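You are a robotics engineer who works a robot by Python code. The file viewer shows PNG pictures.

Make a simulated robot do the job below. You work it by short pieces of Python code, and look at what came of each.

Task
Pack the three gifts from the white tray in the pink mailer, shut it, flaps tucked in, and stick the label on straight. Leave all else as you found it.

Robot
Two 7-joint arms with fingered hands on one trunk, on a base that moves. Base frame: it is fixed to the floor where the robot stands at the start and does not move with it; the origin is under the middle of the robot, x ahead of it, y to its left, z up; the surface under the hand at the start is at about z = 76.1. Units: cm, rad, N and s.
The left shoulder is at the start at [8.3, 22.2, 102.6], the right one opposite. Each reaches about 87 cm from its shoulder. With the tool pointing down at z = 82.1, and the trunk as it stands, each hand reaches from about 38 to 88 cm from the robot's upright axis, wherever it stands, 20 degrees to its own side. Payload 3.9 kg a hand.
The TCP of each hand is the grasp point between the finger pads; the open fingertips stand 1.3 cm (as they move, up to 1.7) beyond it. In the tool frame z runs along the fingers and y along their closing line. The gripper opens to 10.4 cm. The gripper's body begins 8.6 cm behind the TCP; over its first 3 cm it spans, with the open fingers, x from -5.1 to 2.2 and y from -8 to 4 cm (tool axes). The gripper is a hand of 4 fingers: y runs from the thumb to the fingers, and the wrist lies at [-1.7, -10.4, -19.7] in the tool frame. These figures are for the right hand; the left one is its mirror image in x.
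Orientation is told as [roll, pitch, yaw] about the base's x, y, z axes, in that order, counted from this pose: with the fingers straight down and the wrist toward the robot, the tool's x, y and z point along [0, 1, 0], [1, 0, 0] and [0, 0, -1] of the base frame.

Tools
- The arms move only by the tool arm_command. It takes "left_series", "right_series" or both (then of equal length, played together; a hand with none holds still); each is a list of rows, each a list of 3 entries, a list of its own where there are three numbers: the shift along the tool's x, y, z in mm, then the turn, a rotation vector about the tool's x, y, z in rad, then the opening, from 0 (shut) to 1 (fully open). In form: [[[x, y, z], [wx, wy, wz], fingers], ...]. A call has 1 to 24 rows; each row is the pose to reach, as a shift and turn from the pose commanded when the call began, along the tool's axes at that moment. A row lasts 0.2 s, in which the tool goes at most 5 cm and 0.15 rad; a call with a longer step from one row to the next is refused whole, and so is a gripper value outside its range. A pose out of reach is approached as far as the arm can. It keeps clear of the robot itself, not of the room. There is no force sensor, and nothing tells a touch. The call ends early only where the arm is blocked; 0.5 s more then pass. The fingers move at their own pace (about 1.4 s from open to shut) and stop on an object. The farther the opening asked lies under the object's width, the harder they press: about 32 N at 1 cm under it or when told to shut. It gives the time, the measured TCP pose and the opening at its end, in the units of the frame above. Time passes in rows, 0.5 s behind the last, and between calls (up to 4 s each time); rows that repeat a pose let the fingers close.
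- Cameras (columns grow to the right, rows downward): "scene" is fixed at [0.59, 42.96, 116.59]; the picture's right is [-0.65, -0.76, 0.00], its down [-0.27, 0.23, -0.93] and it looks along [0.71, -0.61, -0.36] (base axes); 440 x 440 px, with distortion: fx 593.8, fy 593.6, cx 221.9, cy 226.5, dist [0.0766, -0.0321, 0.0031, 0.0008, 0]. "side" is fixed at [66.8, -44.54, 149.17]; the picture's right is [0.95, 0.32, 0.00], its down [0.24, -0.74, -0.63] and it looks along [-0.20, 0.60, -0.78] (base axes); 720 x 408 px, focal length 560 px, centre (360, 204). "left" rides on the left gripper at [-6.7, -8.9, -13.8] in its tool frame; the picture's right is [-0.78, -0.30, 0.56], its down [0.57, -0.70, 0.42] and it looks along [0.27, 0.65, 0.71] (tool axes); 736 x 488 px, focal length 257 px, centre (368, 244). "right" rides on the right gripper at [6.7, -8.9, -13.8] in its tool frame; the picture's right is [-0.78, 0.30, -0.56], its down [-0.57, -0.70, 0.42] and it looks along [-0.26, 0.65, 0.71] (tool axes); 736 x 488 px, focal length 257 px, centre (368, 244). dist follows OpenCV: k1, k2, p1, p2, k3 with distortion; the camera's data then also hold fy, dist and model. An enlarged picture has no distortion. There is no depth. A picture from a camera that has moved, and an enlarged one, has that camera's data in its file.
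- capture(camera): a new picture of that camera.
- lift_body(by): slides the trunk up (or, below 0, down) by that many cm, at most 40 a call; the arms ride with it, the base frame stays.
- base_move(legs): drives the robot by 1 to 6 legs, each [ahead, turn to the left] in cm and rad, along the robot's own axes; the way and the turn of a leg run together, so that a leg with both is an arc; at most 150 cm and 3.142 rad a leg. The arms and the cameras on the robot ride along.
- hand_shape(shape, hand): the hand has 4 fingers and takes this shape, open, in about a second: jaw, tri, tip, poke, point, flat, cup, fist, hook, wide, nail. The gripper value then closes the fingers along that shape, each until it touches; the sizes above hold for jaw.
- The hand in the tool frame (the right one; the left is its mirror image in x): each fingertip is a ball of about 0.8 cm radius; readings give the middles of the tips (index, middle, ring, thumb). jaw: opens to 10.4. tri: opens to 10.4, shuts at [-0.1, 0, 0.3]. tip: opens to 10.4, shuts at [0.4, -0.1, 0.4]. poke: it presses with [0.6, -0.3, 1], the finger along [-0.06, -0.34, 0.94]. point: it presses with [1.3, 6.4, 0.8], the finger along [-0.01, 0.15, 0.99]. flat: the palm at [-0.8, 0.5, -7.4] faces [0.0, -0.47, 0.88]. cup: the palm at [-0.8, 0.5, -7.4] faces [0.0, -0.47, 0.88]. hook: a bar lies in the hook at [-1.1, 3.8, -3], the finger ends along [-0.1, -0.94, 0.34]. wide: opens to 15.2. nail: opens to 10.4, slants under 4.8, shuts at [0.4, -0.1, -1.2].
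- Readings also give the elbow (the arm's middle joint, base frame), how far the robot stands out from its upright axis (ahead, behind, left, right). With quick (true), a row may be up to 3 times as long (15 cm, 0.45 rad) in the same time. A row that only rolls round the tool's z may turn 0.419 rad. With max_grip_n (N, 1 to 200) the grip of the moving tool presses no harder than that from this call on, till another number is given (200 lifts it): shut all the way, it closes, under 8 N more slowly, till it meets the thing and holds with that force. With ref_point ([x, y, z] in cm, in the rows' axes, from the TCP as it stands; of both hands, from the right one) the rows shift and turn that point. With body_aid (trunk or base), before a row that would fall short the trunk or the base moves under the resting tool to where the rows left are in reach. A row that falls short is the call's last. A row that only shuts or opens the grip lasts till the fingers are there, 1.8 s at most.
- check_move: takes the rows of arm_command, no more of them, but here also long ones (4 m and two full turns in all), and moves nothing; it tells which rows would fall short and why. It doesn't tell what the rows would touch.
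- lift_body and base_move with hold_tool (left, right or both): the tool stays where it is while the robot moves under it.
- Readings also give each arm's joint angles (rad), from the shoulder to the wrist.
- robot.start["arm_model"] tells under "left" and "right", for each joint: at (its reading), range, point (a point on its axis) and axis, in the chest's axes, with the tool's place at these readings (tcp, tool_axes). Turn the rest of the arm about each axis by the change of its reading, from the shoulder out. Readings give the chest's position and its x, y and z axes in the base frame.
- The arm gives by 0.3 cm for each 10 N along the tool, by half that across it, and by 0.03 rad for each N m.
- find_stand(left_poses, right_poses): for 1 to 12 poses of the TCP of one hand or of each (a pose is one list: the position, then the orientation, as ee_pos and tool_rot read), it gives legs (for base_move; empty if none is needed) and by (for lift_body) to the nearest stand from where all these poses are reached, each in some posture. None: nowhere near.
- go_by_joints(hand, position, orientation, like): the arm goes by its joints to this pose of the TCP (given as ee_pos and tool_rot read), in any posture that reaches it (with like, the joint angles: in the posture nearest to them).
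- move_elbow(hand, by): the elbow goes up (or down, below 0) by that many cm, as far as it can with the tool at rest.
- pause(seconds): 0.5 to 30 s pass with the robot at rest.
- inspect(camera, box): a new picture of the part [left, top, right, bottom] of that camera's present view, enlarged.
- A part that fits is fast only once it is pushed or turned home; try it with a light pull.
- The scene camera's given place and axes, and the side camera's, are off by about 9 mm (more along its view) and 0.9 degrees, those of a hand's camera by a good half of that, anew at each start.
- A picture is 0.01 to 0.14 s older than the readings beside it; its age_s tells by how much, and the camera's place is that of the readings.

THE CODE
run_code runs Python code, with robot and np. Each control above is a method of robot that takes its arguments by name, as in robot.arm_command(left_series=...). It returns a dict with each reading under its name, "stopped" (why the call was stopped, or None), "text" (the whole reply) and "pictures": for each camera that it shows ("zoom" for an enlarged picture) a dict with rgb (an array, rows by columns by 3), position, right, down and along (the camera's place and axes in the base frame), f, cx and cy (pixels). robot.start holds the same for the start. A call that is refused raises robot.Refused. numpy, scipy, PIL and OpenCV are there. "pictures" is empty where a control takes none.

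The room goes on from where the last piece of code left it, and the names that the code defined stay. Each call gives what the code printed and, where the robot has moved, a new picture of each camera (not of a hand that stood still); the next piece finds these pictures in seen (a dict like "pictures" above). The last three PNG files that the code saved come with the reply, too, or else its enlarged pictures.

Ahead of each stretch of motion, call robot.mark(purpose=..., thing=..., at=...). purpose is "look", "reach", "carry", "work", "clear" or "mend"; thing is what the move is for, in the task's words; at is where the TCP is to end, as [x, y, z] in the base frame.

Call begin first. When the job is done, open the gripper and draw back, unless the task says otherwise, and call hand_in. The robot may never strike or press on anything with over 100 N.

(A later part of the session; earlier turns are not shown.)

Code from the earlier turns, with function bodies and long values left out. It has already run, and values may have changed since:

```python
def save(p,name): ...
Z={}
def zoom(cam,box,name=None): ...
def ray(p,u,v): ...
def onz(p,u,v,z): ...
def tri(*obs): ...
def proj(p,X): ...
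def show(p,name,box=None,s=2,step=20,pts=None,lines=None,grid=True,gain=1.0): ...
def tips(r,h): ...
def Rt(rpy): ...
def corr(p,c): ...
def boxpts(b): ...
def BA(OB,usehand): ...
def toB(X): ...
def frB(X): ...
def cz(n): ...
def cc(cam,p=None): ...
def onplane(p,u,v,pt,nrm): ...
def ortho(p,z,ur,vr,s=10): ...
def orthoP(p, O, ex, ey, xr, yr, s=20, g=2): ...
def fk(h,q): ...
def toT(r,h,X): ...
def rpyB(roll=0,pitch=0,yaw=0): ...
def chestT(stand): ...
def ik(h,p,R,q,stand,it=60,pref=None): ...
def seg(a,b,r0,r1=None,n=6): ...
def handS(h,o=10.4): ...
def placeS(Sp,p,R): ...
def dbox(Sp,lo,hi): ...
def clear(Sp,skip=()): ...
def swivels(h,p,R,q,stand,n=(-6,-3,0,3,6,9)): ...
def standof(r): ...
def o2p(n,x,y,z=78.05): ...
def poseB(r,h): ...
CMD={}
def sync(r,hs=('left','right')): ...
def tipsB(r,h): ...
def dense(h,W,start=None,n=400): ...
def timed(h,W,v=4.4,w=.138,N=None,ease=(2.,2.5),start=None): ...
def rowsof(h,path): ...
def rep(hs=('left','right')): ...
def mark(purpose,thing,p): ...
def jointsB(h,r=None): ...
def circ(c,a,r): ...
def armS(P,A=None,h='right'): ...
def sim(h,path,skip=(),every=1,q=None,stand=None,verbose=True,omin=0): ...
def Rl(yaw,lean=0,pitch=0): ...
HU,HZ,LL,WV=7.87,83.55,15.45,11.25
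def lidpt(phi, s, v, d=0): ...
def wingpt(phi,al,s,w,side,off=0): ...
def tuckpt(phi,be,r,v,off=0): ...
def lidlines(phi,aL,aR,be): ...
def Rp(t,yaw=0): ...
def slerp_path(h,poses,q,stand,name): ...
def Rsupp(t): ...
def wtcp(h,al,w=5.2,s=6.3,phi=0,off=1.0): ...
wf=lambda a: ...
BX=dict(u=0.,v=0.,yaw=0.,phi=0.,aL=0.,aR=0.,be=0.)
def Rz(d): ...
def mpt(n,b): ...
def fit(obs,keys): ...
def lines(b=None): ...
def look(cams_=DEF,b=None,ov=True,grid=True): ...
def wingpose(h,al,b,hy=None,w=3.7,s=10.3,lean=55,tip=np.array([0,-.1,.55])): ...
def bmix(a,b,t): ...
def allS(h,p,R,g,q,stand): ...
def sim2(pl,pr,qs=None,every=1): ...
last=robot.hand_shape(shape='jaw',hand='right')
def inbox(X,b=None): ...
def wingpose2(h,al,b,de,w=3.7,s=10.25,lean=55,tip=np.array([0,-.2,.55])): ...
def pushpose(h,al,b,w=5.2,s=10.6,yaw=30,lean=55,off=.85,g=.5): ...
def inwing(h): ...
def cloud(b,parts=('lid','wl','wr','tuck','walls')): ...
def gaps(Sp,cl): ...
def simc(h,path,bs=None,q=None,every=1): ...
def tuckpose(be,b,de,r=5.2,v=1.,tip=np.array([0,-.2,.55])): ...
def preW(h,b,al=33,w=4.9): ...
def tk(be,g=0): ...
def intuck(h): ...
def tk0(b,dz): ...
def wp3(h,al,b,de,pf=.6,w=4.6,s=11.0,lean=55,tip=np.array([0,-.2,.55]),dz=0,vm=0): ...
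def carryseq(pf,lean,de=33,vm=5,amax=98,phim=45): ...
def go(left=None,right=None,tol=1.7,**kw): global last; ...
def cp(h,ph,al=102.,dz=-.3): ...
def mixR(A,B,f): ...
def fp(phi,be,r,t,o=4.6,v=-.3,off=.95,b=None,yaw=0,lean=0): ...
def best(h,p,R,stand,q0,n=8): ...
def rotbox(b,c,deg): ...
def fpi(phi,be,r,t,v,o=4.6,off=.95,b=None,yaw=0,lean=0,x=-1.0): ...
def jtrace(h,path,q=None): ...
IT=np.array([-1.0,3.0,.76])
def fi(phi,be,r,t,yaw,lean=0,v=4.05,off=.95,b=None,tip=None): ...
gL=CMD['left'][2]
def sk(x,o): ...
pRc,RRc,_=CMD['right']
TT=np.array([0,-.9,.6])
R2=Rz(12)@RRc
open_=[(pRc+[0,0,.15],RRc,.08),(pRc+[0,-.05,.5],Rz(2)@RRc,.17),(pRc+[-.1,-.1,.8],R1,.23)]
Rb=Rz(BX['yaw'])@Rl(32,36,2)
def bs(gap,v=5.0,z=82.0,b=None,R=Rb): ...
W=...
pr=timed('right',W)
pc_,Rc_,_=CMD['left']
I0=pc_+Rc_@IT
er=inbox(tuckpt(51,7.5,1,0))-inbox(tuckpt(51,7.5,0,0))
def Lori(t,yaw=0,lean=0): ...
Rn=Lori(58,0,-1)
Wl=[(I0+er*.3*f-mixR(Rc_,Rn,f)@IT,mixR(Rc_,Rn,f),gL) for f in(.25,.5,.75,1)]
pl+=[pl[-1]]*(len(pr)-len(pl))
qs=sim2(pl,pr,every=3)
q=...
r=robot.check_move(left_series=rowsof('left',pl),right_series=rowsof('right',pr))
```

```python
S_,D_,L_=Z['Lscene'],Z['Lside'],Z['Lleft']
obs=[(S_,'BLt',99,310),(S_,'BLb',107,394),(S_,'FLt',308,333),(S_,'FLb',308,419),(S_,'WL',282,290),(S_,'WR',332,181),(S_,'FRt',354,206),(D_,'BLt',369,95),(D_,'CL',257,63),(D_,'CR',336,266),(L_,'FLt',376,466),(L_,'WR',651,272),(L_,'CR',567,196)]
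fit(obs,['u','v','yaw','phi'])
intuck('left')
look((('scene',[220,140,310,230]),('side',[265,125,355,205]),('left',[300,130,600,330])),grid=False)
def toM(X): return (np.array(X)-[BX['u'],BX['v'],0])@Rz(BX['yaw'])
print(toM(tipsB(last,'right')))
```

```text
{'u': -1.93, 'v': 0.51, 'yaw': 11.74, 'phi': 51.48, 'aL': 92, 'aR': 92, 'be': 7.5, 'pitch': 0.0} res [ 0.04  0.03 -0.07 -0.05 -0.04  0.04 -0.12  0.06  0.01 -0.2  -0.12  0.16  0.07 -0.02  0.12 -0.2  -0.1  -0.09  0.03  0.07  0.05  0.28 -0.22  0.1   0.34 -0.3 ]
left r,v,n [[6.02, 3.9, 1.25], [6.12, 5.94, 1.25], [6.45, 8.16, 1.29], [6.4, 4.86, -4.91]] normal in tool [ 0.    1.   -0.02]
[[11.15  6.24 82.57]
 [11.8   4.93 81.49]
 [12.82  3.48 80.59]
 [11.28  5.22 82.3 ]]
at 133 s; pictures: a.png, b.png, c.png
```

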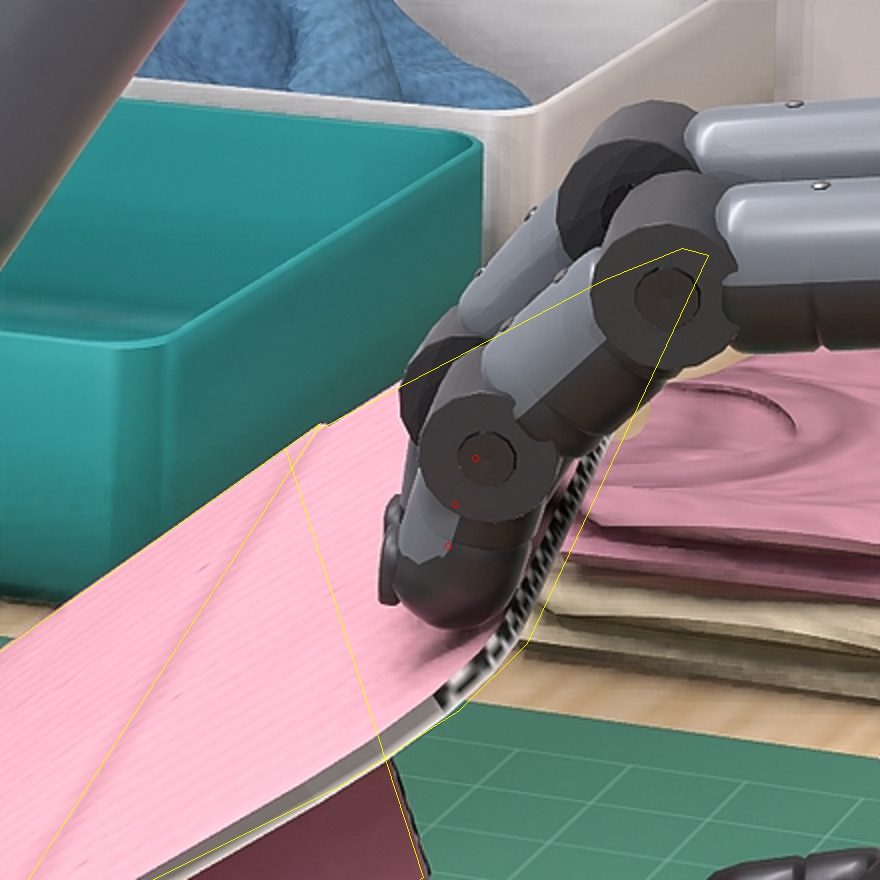

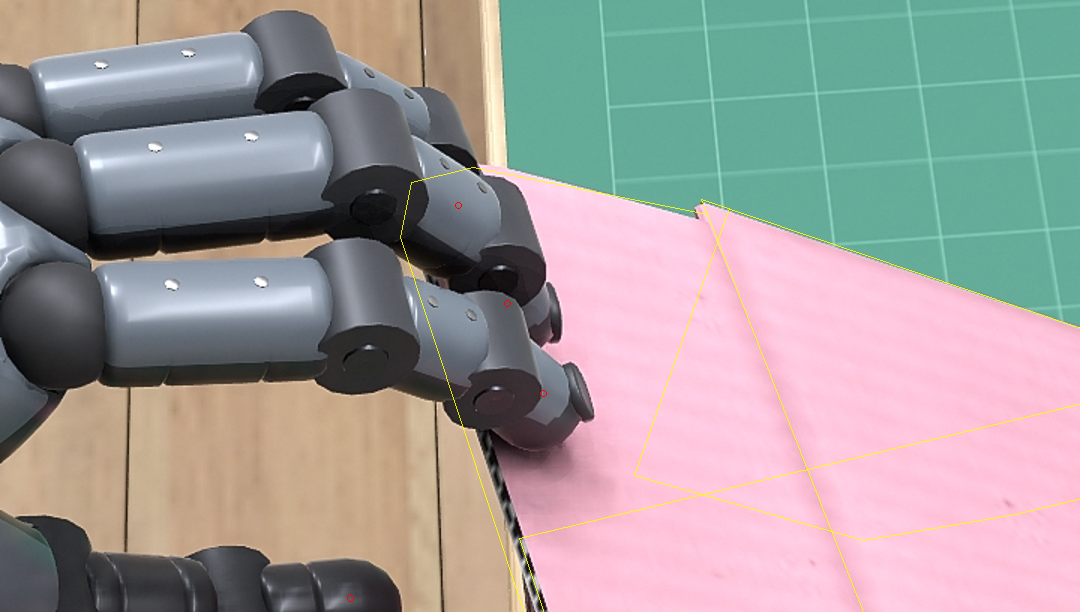

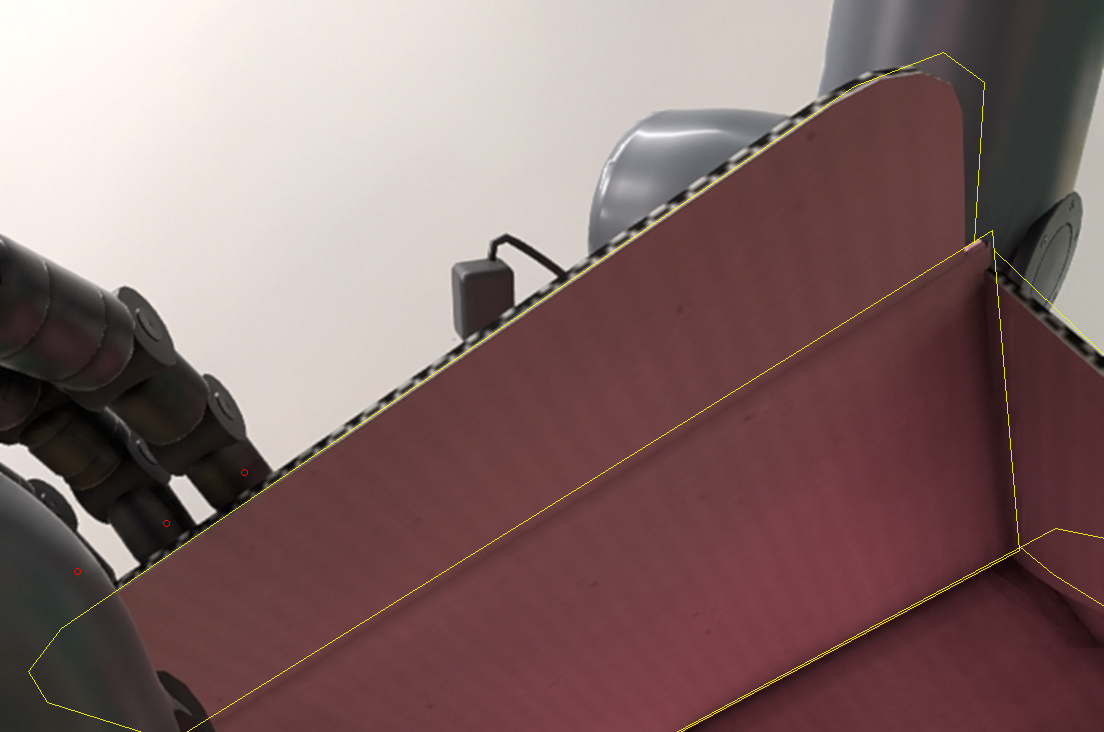

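```python
pc_,Rc_,_=CMD['left'];y_=Rc_[:,1];z_=Rc_[:,2]
eu=Rz(BX['yaw'])[:,0];ev=Rz(BX['yaw'])[:,1]
n=8;pl=[]
for k in range(1,n+1):
    f=k/n;o=4.6*(1-min(1,k/(n-1)))
    pl.append((pc_+y_*(4.6-max(o,.3))/2*1.03+z_*.9*min(1,f*1.8),Rc_,o/10.4))
pl.append(pl[-1])
pR0=CMD['right'][0].copy()
pr=timed('right',[(pR0-eu*1.7+[0,0,-.1],CMD['right'][1],0)],N=6)
mark('work','front flap of the mailer: pinch it',pl[-1][0])
go(left=pl,right=pr)
intuck('left');print(toM(tipsB(last,'right')))
look((('scene',[60,110,320,400]),('side',[265,125,385,225]),('left',None)),grid=True)
```

```text
t 135.2 left tcp [-11.87   3.3   96.35] err [-0.04 -0.09 -0.13] [-0.07  0.12 -0.26] open 1.22 q [-0.396, 0.777, -0.838, 2.094, -1.744, -0.955, 2.051] elbow [-58.38  23.77 106.21]
  tipsT [[-0.78, 1.2, 0.31], [1.19, 1.26, 0.27], [3.12, 1.59, -0.13], [-0.16, -0.19, -0.16]] 
  tipsB [[-10.85, 2.7, 97.21], [-11.2, 4.64, 97.26], [-11.7, 6.52, 97.73], [-12.07, 3.1, 96.28]]
t 135.2 right tcp [ 6.17  7.44 82.33] err [ 0.13  0.19 -0.02] [-0.18 -0.    0.08] open 0.0 q [1.216, 0.368, -1.977, 1.011, 0.258, 0.243, 2.107] elbow [ -8.24 -32.74 117.06]
  tipsT [[0.73, 0.44, 0.4], [-1.08, 0.35, 0.42], [-3.05, 0.49, 0.11], [-0.2, 0.03, 0.08]] 
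  tipsB [[5.92, 8.35, 82.42], [6.83, 7.2, 81.34], [8.13, 5.98, 80.44], [6.26, 7.37, 82.15]]
  stand [-48.08 -15.68   0.2  126.92]
left r,v,n [[5.56, 3.96, 1.37], [5.55, 5.93, 1.44], [5.88, 7.87, 1.78], [6.04, 4.6, -0.01]] normal in tool [ 0.01  1.   -0.02]
[[ 9.29  6.07 82.42]
 [ 9.94  4.77 81.34]
 [10.96  3.31 80.44]
 [ 9.42  5.05 82.15]]
at 137 s; pictures: scene, right, left, side, a.png, b.png, c.png
```

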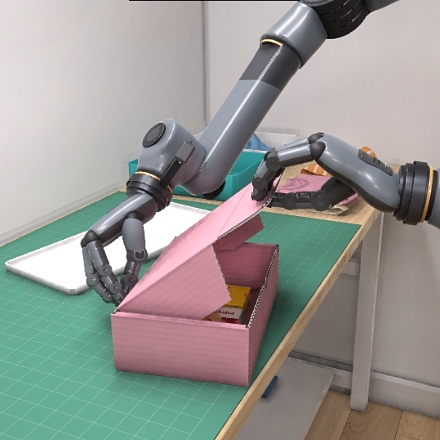

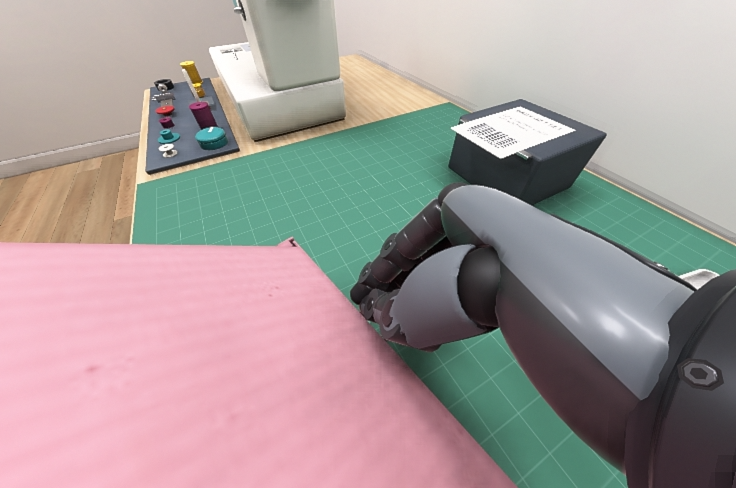

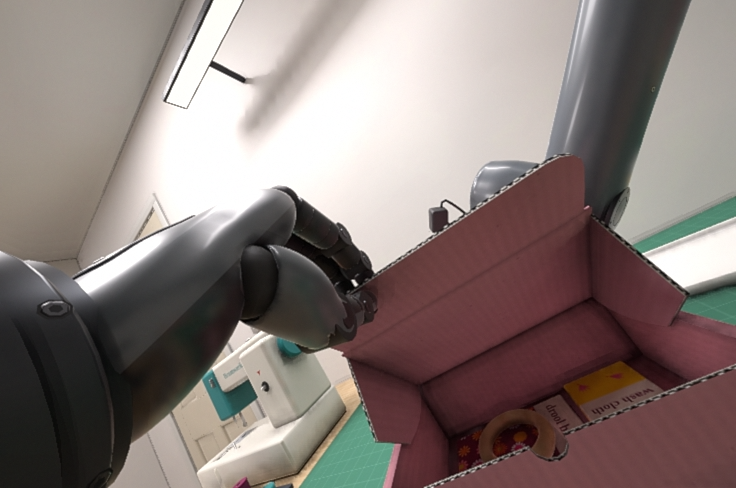

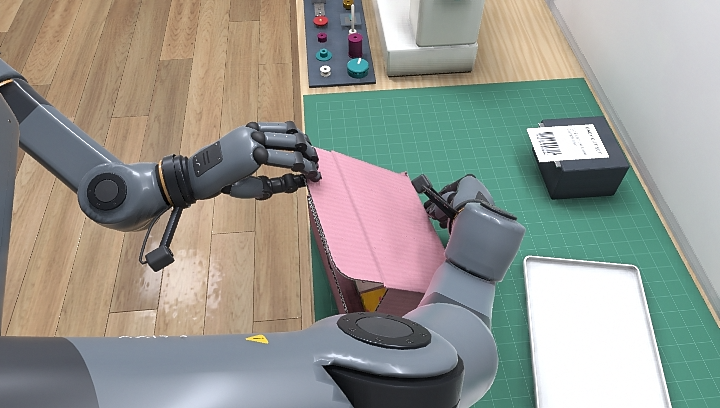

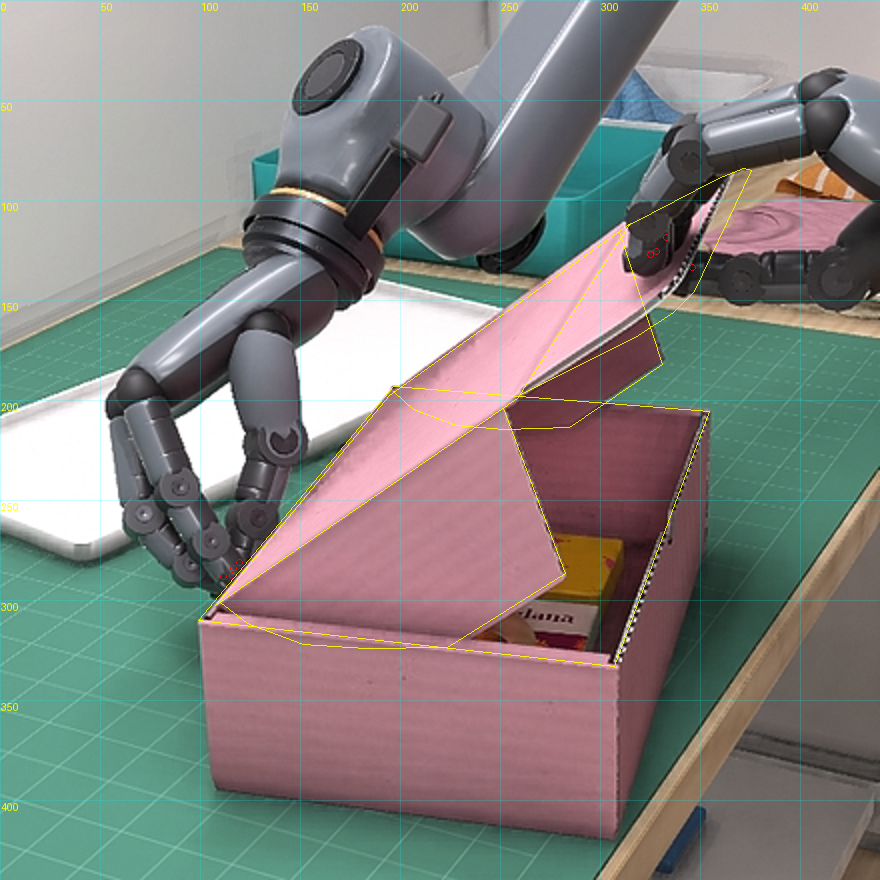

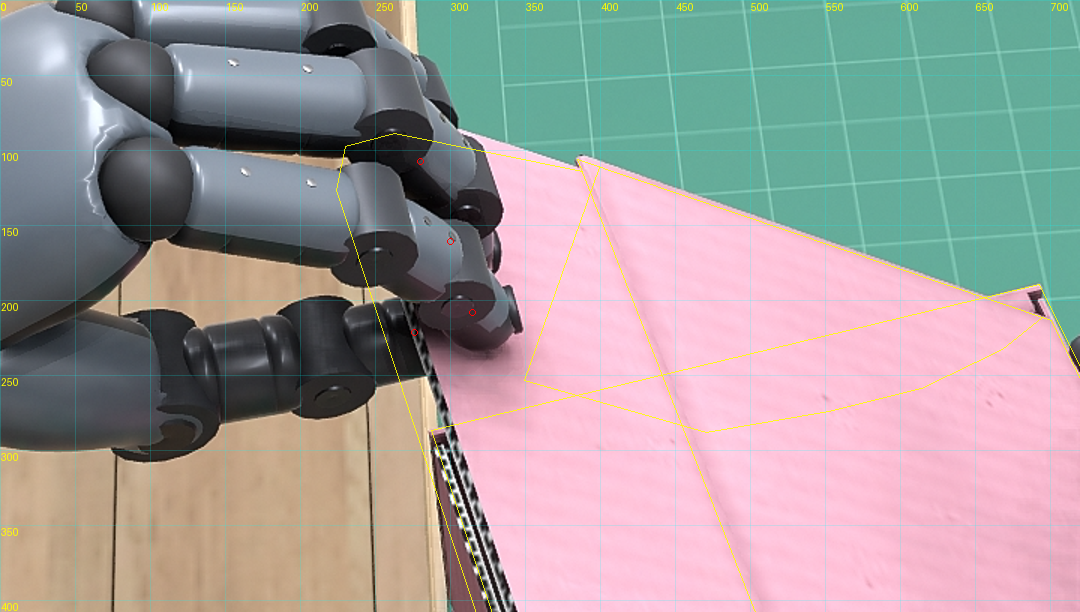

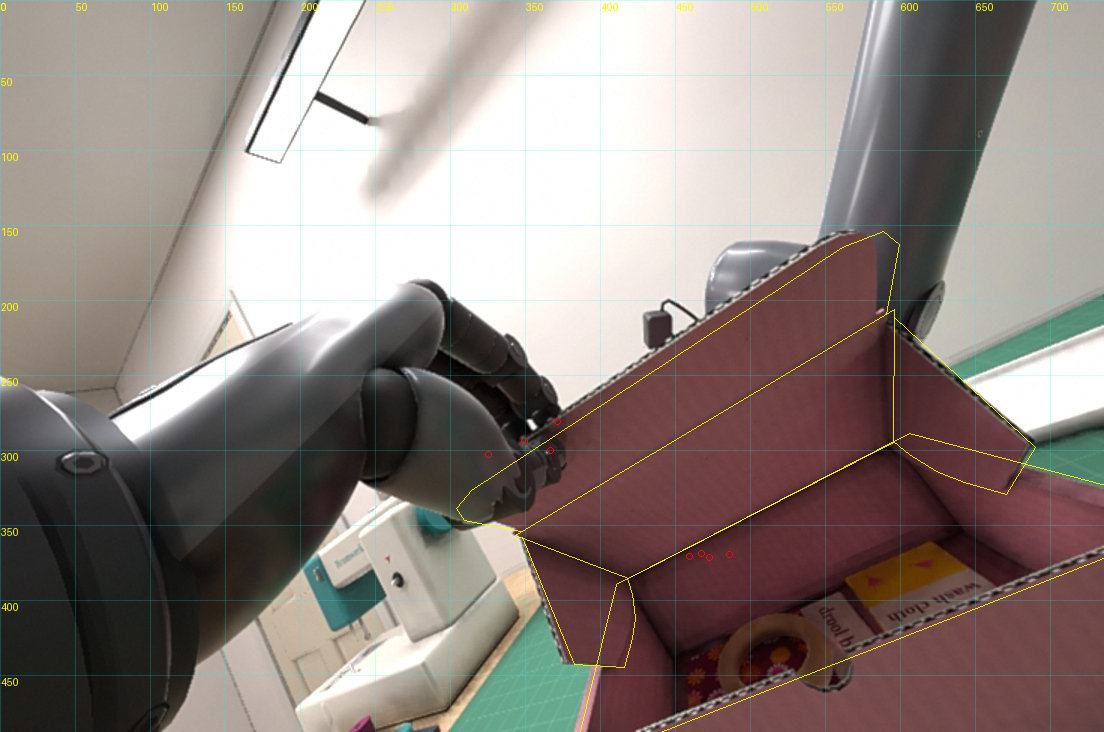

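```python
BX.update(be=2.,phi=51.5)
F0=np.array([.2,.95,.35])
pm,Rm_=poseB(last,'left')
def tuckco(X,b=None):
    b=b or BX;f=lambda r,v,o:inbox(tuckpt(b['phi'],b['be'],r,v,o),b);O=f(0,0,0);M=np.array([f(1,0,0)-O,f(0,1,0)-O,f(0,0,1)-O]).T;return (np.array(X)-O)@M
print(tuckco(pm+Rm_@F0))
BF=dict(BX)
def force(phi,be,r,Ml=1.2,My=1.6):
    N=min(2.2*np.radians(be),My)/(r/100);b=np.radians(be);T=(Ml-N*(r+LL*np.cos(b))/100)/(LL/100*np.sin(b));th=np.radians(phi+be)
    return Rz(BF['yaw'])@(-N*np.array([np.cos(th),0,np.sin(th)])+T*np.array([-np.sin(th),0,np.cos(th)]))
def foldpose(phi,be,t,r,sh,tip=F0,cs=1.,v=4.95,off=.95,**kw):
    R=Lori(t,0,-1);F=force(phi,be,r,**kw)*cs
    return inbox(tuckpt(phi,be,r,v,off),BF)-R@tip+F/33+eu*sh-np.array([0,-.1,-.2]),R
K=[(52,11,66,5.55,.2),(52,18,69,5.5,.9),(52,26,72,5.45,1.5),(52,35,76,5.38,2.0)]
W=[(*foldpose(*k),0) for k in K]
for k,w in zip(K,W): print(w[0],force(k[0],k[1],k[3]))
print(CMD['left'][0])
pl=timed('left',W,v=.8,w=.05);print(len(pl))
pR0=CMD['right'][0].copy()
pr=timed('right',[(pR0+eu*1.0,CMD['right'][1],0)],N=len(pl))
r=robot.check_move(left_series=rowsof('left',pl),right_series=rowsof('right',pr));print(r['text'][:100])
if 'fall short' not in r['text']:
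    mark('work','front flap of the mailer: fold it',pl[-1][0])
    go(left=pl,right=pr,tol=2.5)
    BX.update(be=35,phi=52,u=BF['u']+2*eu[0],v=BF['v']+2*eu[1])
    intuck('left');print(toM(tipsB(last,'right')))
    look((('scene',[60,110,320,400]),('side',[265,125,485,325]),('left',None)),grid=True)
```

```text
[5.58 4.94 0.6 ]
[-11.8    3.42  95.52] [  7.76   1.61 -12.58]
[-10.98   3.59  94.63] [ 21.57   4.48 -21.39]
[-10.4    3.71  93.77] [ 29.39   6.11 -25.11]
[-9.86  3.82 92.84] [ 35.19   7.31 -26.9 ]
[-11.83   3.4   96.48]
10
every row is in reach
left fingertips at the last pose, as now bent (base frame): [[48.5, -2.0, 93.7
t 141.0 left tcp [-10.63   3.57  93.26] err [-0.76 -0.25  0.42] [-0.02 -0.74 -0.29] open 1.1 q [-0.225, 0.682, -0.906, 1.717, -2.072, -1.246, 2.393] elbow [-53.65  22.76 103.68]
  tipsT [[-0.78, 1.24, 0.23], [1.16, 1.41, 0.5], [3.12, 1.59, -0.13], [-0.15, -0.04, -0.18]] 
  tipsB [[-9.99, 2.9, 94.42], [-10.04, 4.87, 94.51], [-10.96, 6.69, 94.82], [-10.78, 3.39, 93.26]]
t 141.0 right tcp [ 7.85  7.4  82.64] err [ 0.83 -0.06  0.29] [-0.15 -0.45 -0.2 ] open 0.0 q [1.23, 0.333, -2.011, 0.923, 0.283, 0.298, 2.122] elbow [ -8.3  -31.61 117.52]
  tipsT [[0.67, 0.42, 0.5], [-1.15, 0.61, 0.36], [-2.9, 0.11, 0.07], [-0.27, 0.21, -0.02]] 
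  tipsB [[7.59, 8.29, 82.61], [8.77, 7.26, 81.66], [9.48, 5.74, 80.89], [8.16, 7.37, 82.49]]
  stand [-48.34 -15.76   0.2  126.98]
left r,v,n [[5.16, 3.98, 1.09], [4.82, 5.91, 1.2], [5.36, 7.89, 1.48], [5.77, 4.62, -0.1]] normal in tool [-0.01  0.98 -0.18]
[[ 8.9   5.68 82.61]
 [ 9.85  4.43 81.66]
 [10.23  2.8  80.89]
 [ 9.28  4.66 82.49]]
at 141 s; pictures: scene, right, left, side, a.png, b.png, c.png
```

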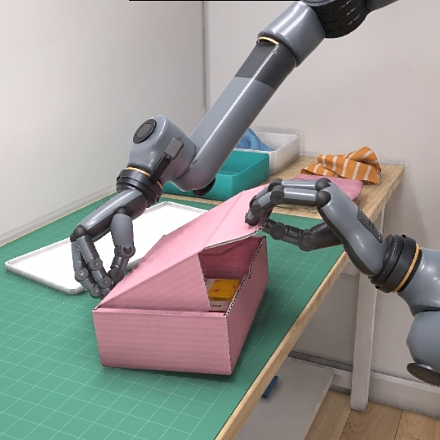

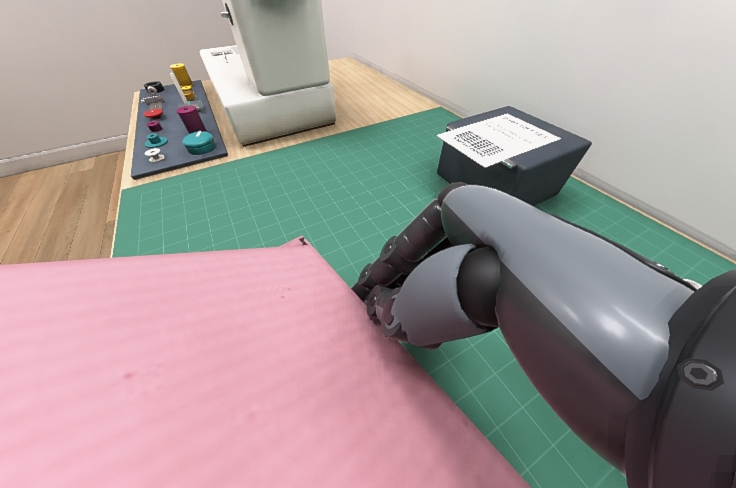

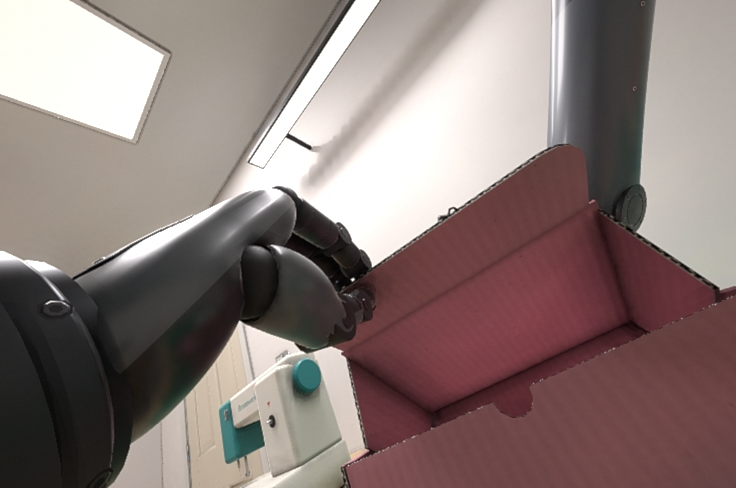

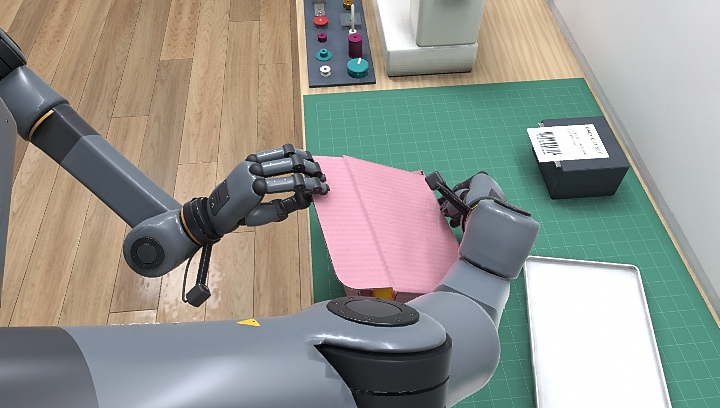

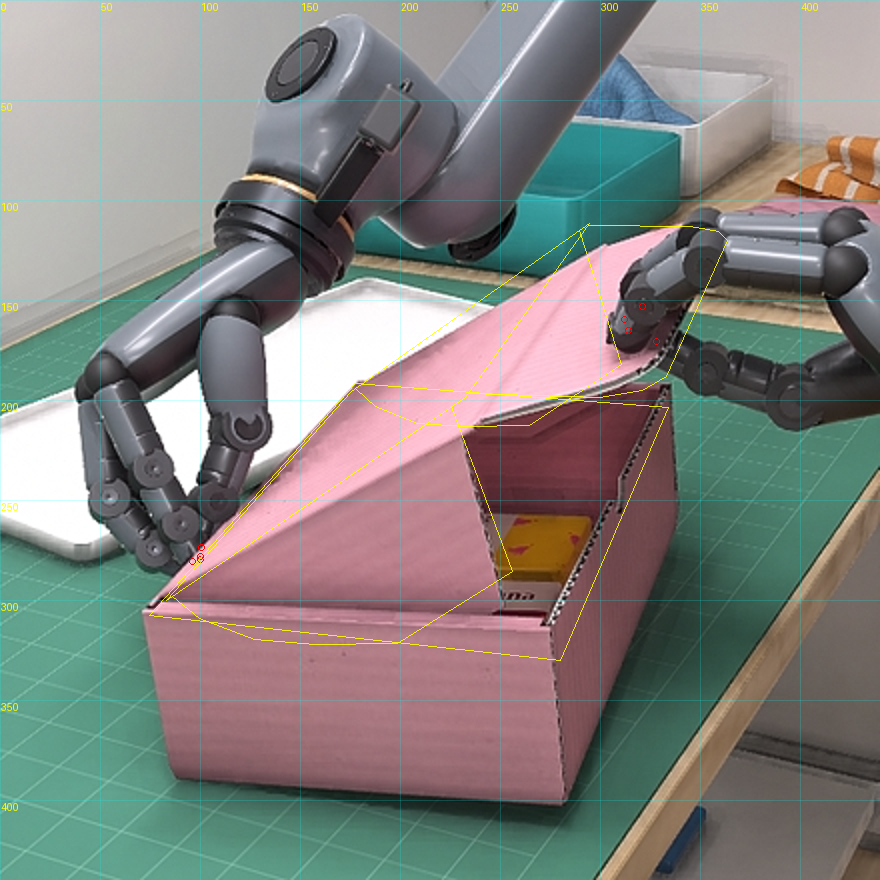

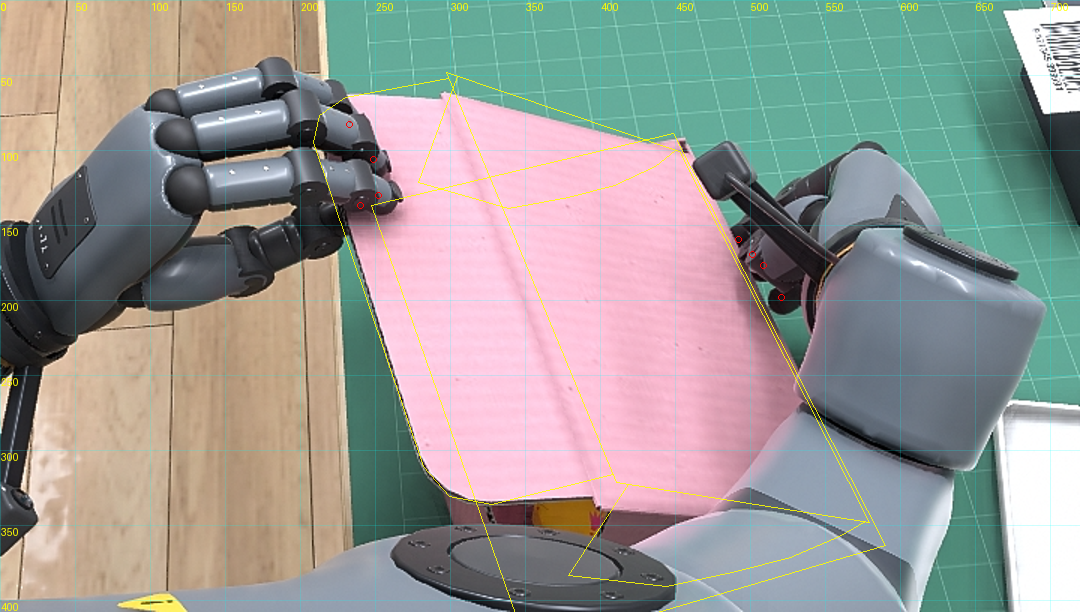

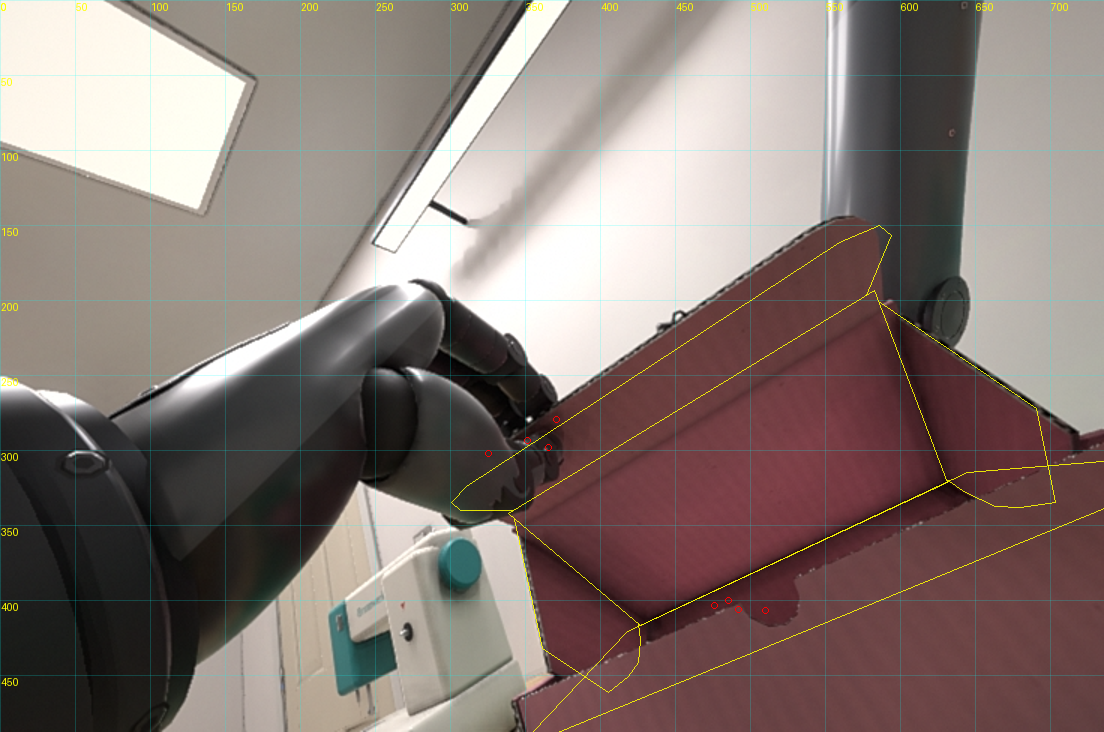

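```python
S_,D_,L_=Z['Lscene'],Z['Lside'],Z['Lleft']
obs=[(S_,'BLt',72,304),(S_,'BLb',86,389),(S_,'FLt',276,313),(S_,'FLb',283,401),(S_,'FRt',335,193),(S_,'CL',231,217),(S_,'CR',303,122),(D_,'BLt',458,92),(D_,'CL',295,61),(D_,'CR',400,340),(L_,'FLt',341,466),(L_,'CR',593,200)]
BX.update(pitch=5,phi=61,be=17)
fit(obs,['u','v','yaw','phi','pitch'])
pm,Rm_=poseB(last,'left')
for be in (14,17,20,23): print(be,tuckco(pm+Rm_@F0,dict(BX,be=be)))
look((('scene',[80,170,290,380]),('side',[285,125,485,325]),('left',[300,130,600,330])),grid=False)
```

```text
{'u': -0.42, 'v': 0.75, 'yaw': 10.35, 'phi': 61.79, 'aL': 92, 'aR': 92, 'be': 17, 'pitch': 5.41} res [-0.14  0.13 -0.01 -0.03 -0.3  -0.05 -0.13 -0.05 -0.04 -0.25  0.31 -0.38 -0.04  0.02 -0.11 -0.1   0.01 -0.17 -0.13 -0.37 -0.06  0.2   0.38 -0.07]
14 [5.08 4.81 0.33]
17 [5.06 4.81 0.6 ]
20 [5.02 4.81 0.86]
23 [4.97 4.81 1.12]
at 141 s; pictures: a.png, b.png, c.png
```

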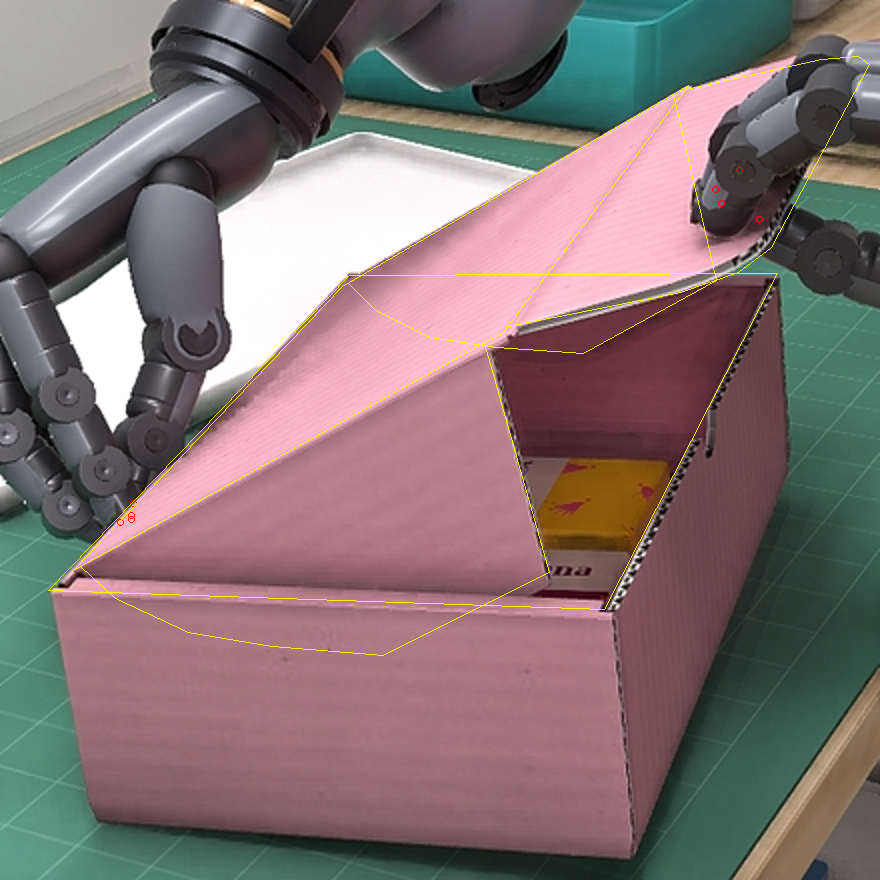

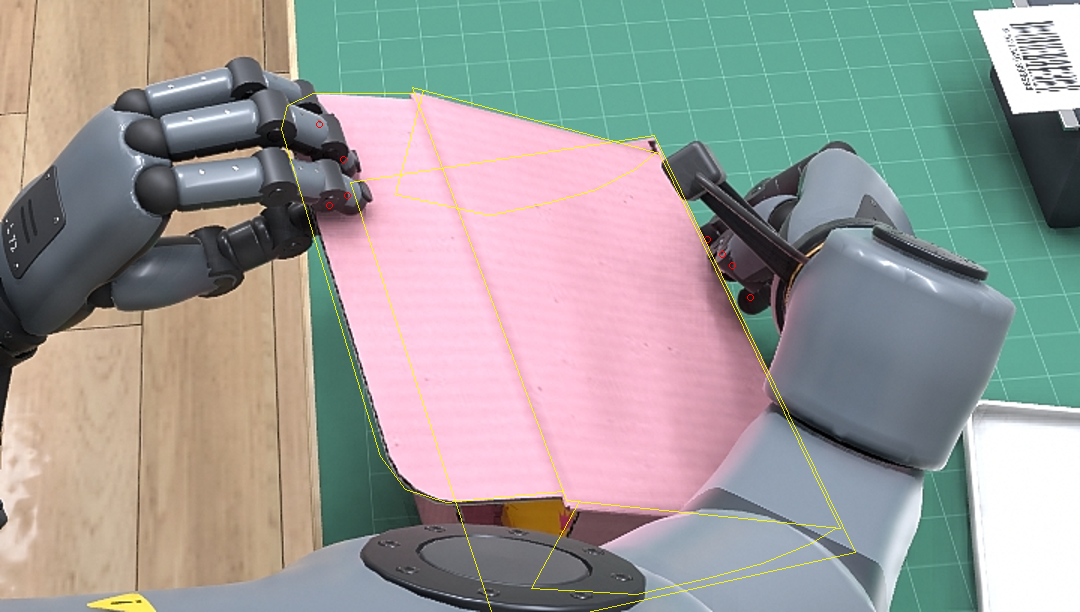

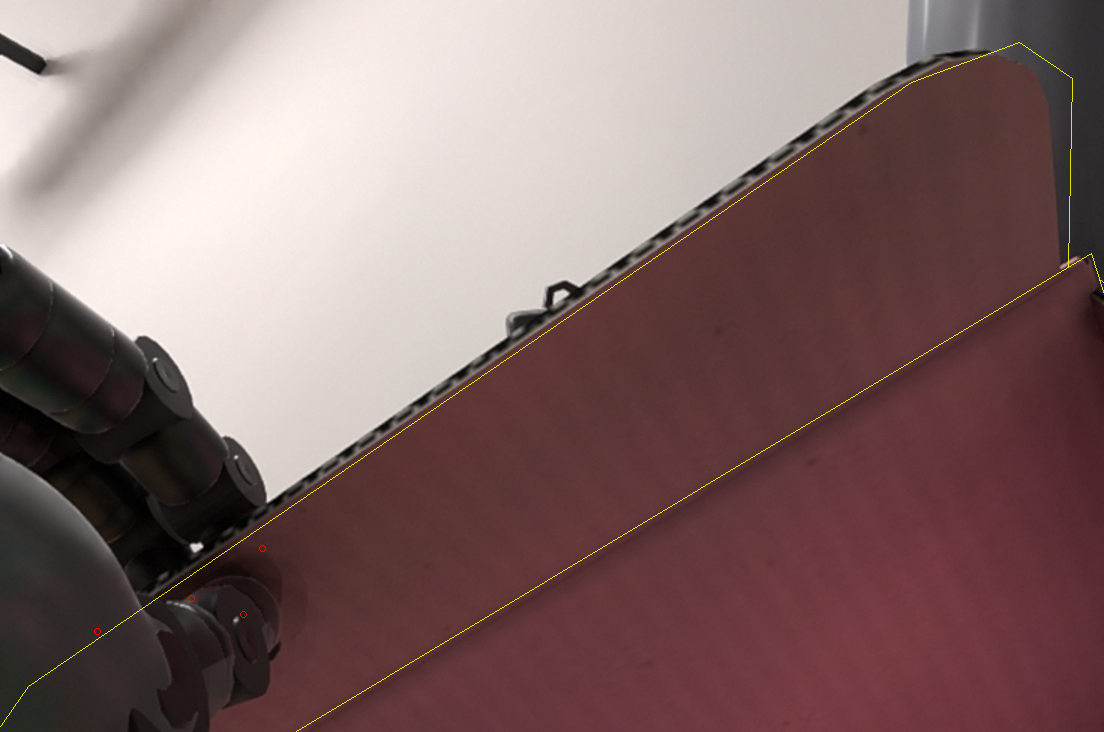

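```python
BF=dict(BX,pitch=0.);eu=Rz(BF['yaw'])[:,0]
def Lori(t,yaw=0,lean=0): return Rz(10.8)@Rl(yaw,lean,-t)
def foldpose(phi,be,t,r,sh=0,tip=F0,Fm=35,v=4.8,off=.6,Ml=.8,Mt=1.2):
    R=Lori(t,0,-1);F=force(phi,be,r,Ml=Ml,My=Mt);F=F/np.linalg.norm(F)*Fm
    Ft=F@R;d=R@(Ft/np.array([55,55,33]))
    return inbox(tuckpt(phi,be,r,v,off),BF)-R@tip+d+eu*sh-np.array([0,-.1,-.1]),R
K=[dict(phi=56,be=26,t=80,r=5.02,Fm=36),dict(phi=55.5,be=34,t=84,r=4.98,Fm=40),dict(phi=55.5,be=42,t=88,r=4.92,Fm=42)]
W=[(*foldpose(**k),0) for k in K]
for w in W: print(w[0])
print(CMD['left'][0])
pl=timed('left',W,v=.6,w=.04);print(len(pl))
pR0=CMD['right'][0].copy()
pr=timed('right',[(pR0-eu*1.1,CMD['right'][1],0)],N=len(pl)-2)
r=robot.check_move(left_series=rowsof('left',pl),right_series=rowsof('right',pr+pr[-1:]*2));print(r['text'][:100])
if 'fall short' not in r['text']:
    mark('work','front flap of the mailer: fold it',pl[-1][0])
    go(left=pl,right=pr,tol=2.5)
    BX.update(be=42,phi=55.5,pitch=0)
    intuck('left');print(toM(tipsB(last,'right')))
    look((('scene',[60,110,320,400]),('side',[265,125,485,325]),('left',None)),grid=True)
```

```text
[-10.48   3.69  92.29]
[-10.33   3.71  91.71]
[-10.2    3.74  91.01]
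[-9.86  3.82 92.84]
8
every row is in reach
left fingertips at the last pose, as now bent (base frame): [[48.0, -2.4, 92.1
t 143.0 left tcp [-11.18   3.59  91.19] err [-0.98 -0.15  0.18] [ 0.21 -1.08 -0.23] open 1.17 q [-0.129, 0.59, -0.937, 1.443, -2.236, -1.484, 2.553] elbow [-50.82  20.88 101.74]
  tipsT [[-0.76, 1.45, 0.43], [1.05, 1.66, 0.45], [3.1, 1.76, 0.01], [-0.14, 0.28, -0.35]] 
  tipsB [[-10.6, 2.92, 92.63], [-10.88, 4.71, 92.84], [-11.66, 6.65, 92.95], [-11.49, 3.4, 91.48]]
t 143.0 right tcp [ 7.36  7.23 82.88] err [ 1.42 -0.03  0.53] [-0.04 -0.66 -0.83] open 0.0 q [1.227, 0.368, -1.984, 0.991, 0.269, 0.251, 2.112] elbow [ -8.13 -32.23 117.43]
  tipsT [[0.8, 0.51, 0.53], [-1.04, 0.66, 0.55], [-2.9, 0.11, 0.07], [-0.26, 0.4, -0.19]] 
  tipsB [[7.08, 8.28, 82.9], [8.18, 7.27, 81.81], [8.97, 5.56, 81.14], [7.87, 7.26, 82.87]]
  stand [-48.18 -15.69   0.2  126.92]
left r,v,n [[4.68, 3.96, 0.95], [4.61, 5.77, 1.15], [5.0, 7.83, 1.31], [5.62, 4.59, -0.09]] normal in tool [-0.    0.99 -0.15]
[[ 8.74  6.06 82.9 ]
 [ 9.63  4.86 81.81]
 [10.1   3.04 81.14]
 [ 9.32  4.91 82.87]]
at 143 s; pictures: scene, right, left, side, a.png, b.png, c.png
```

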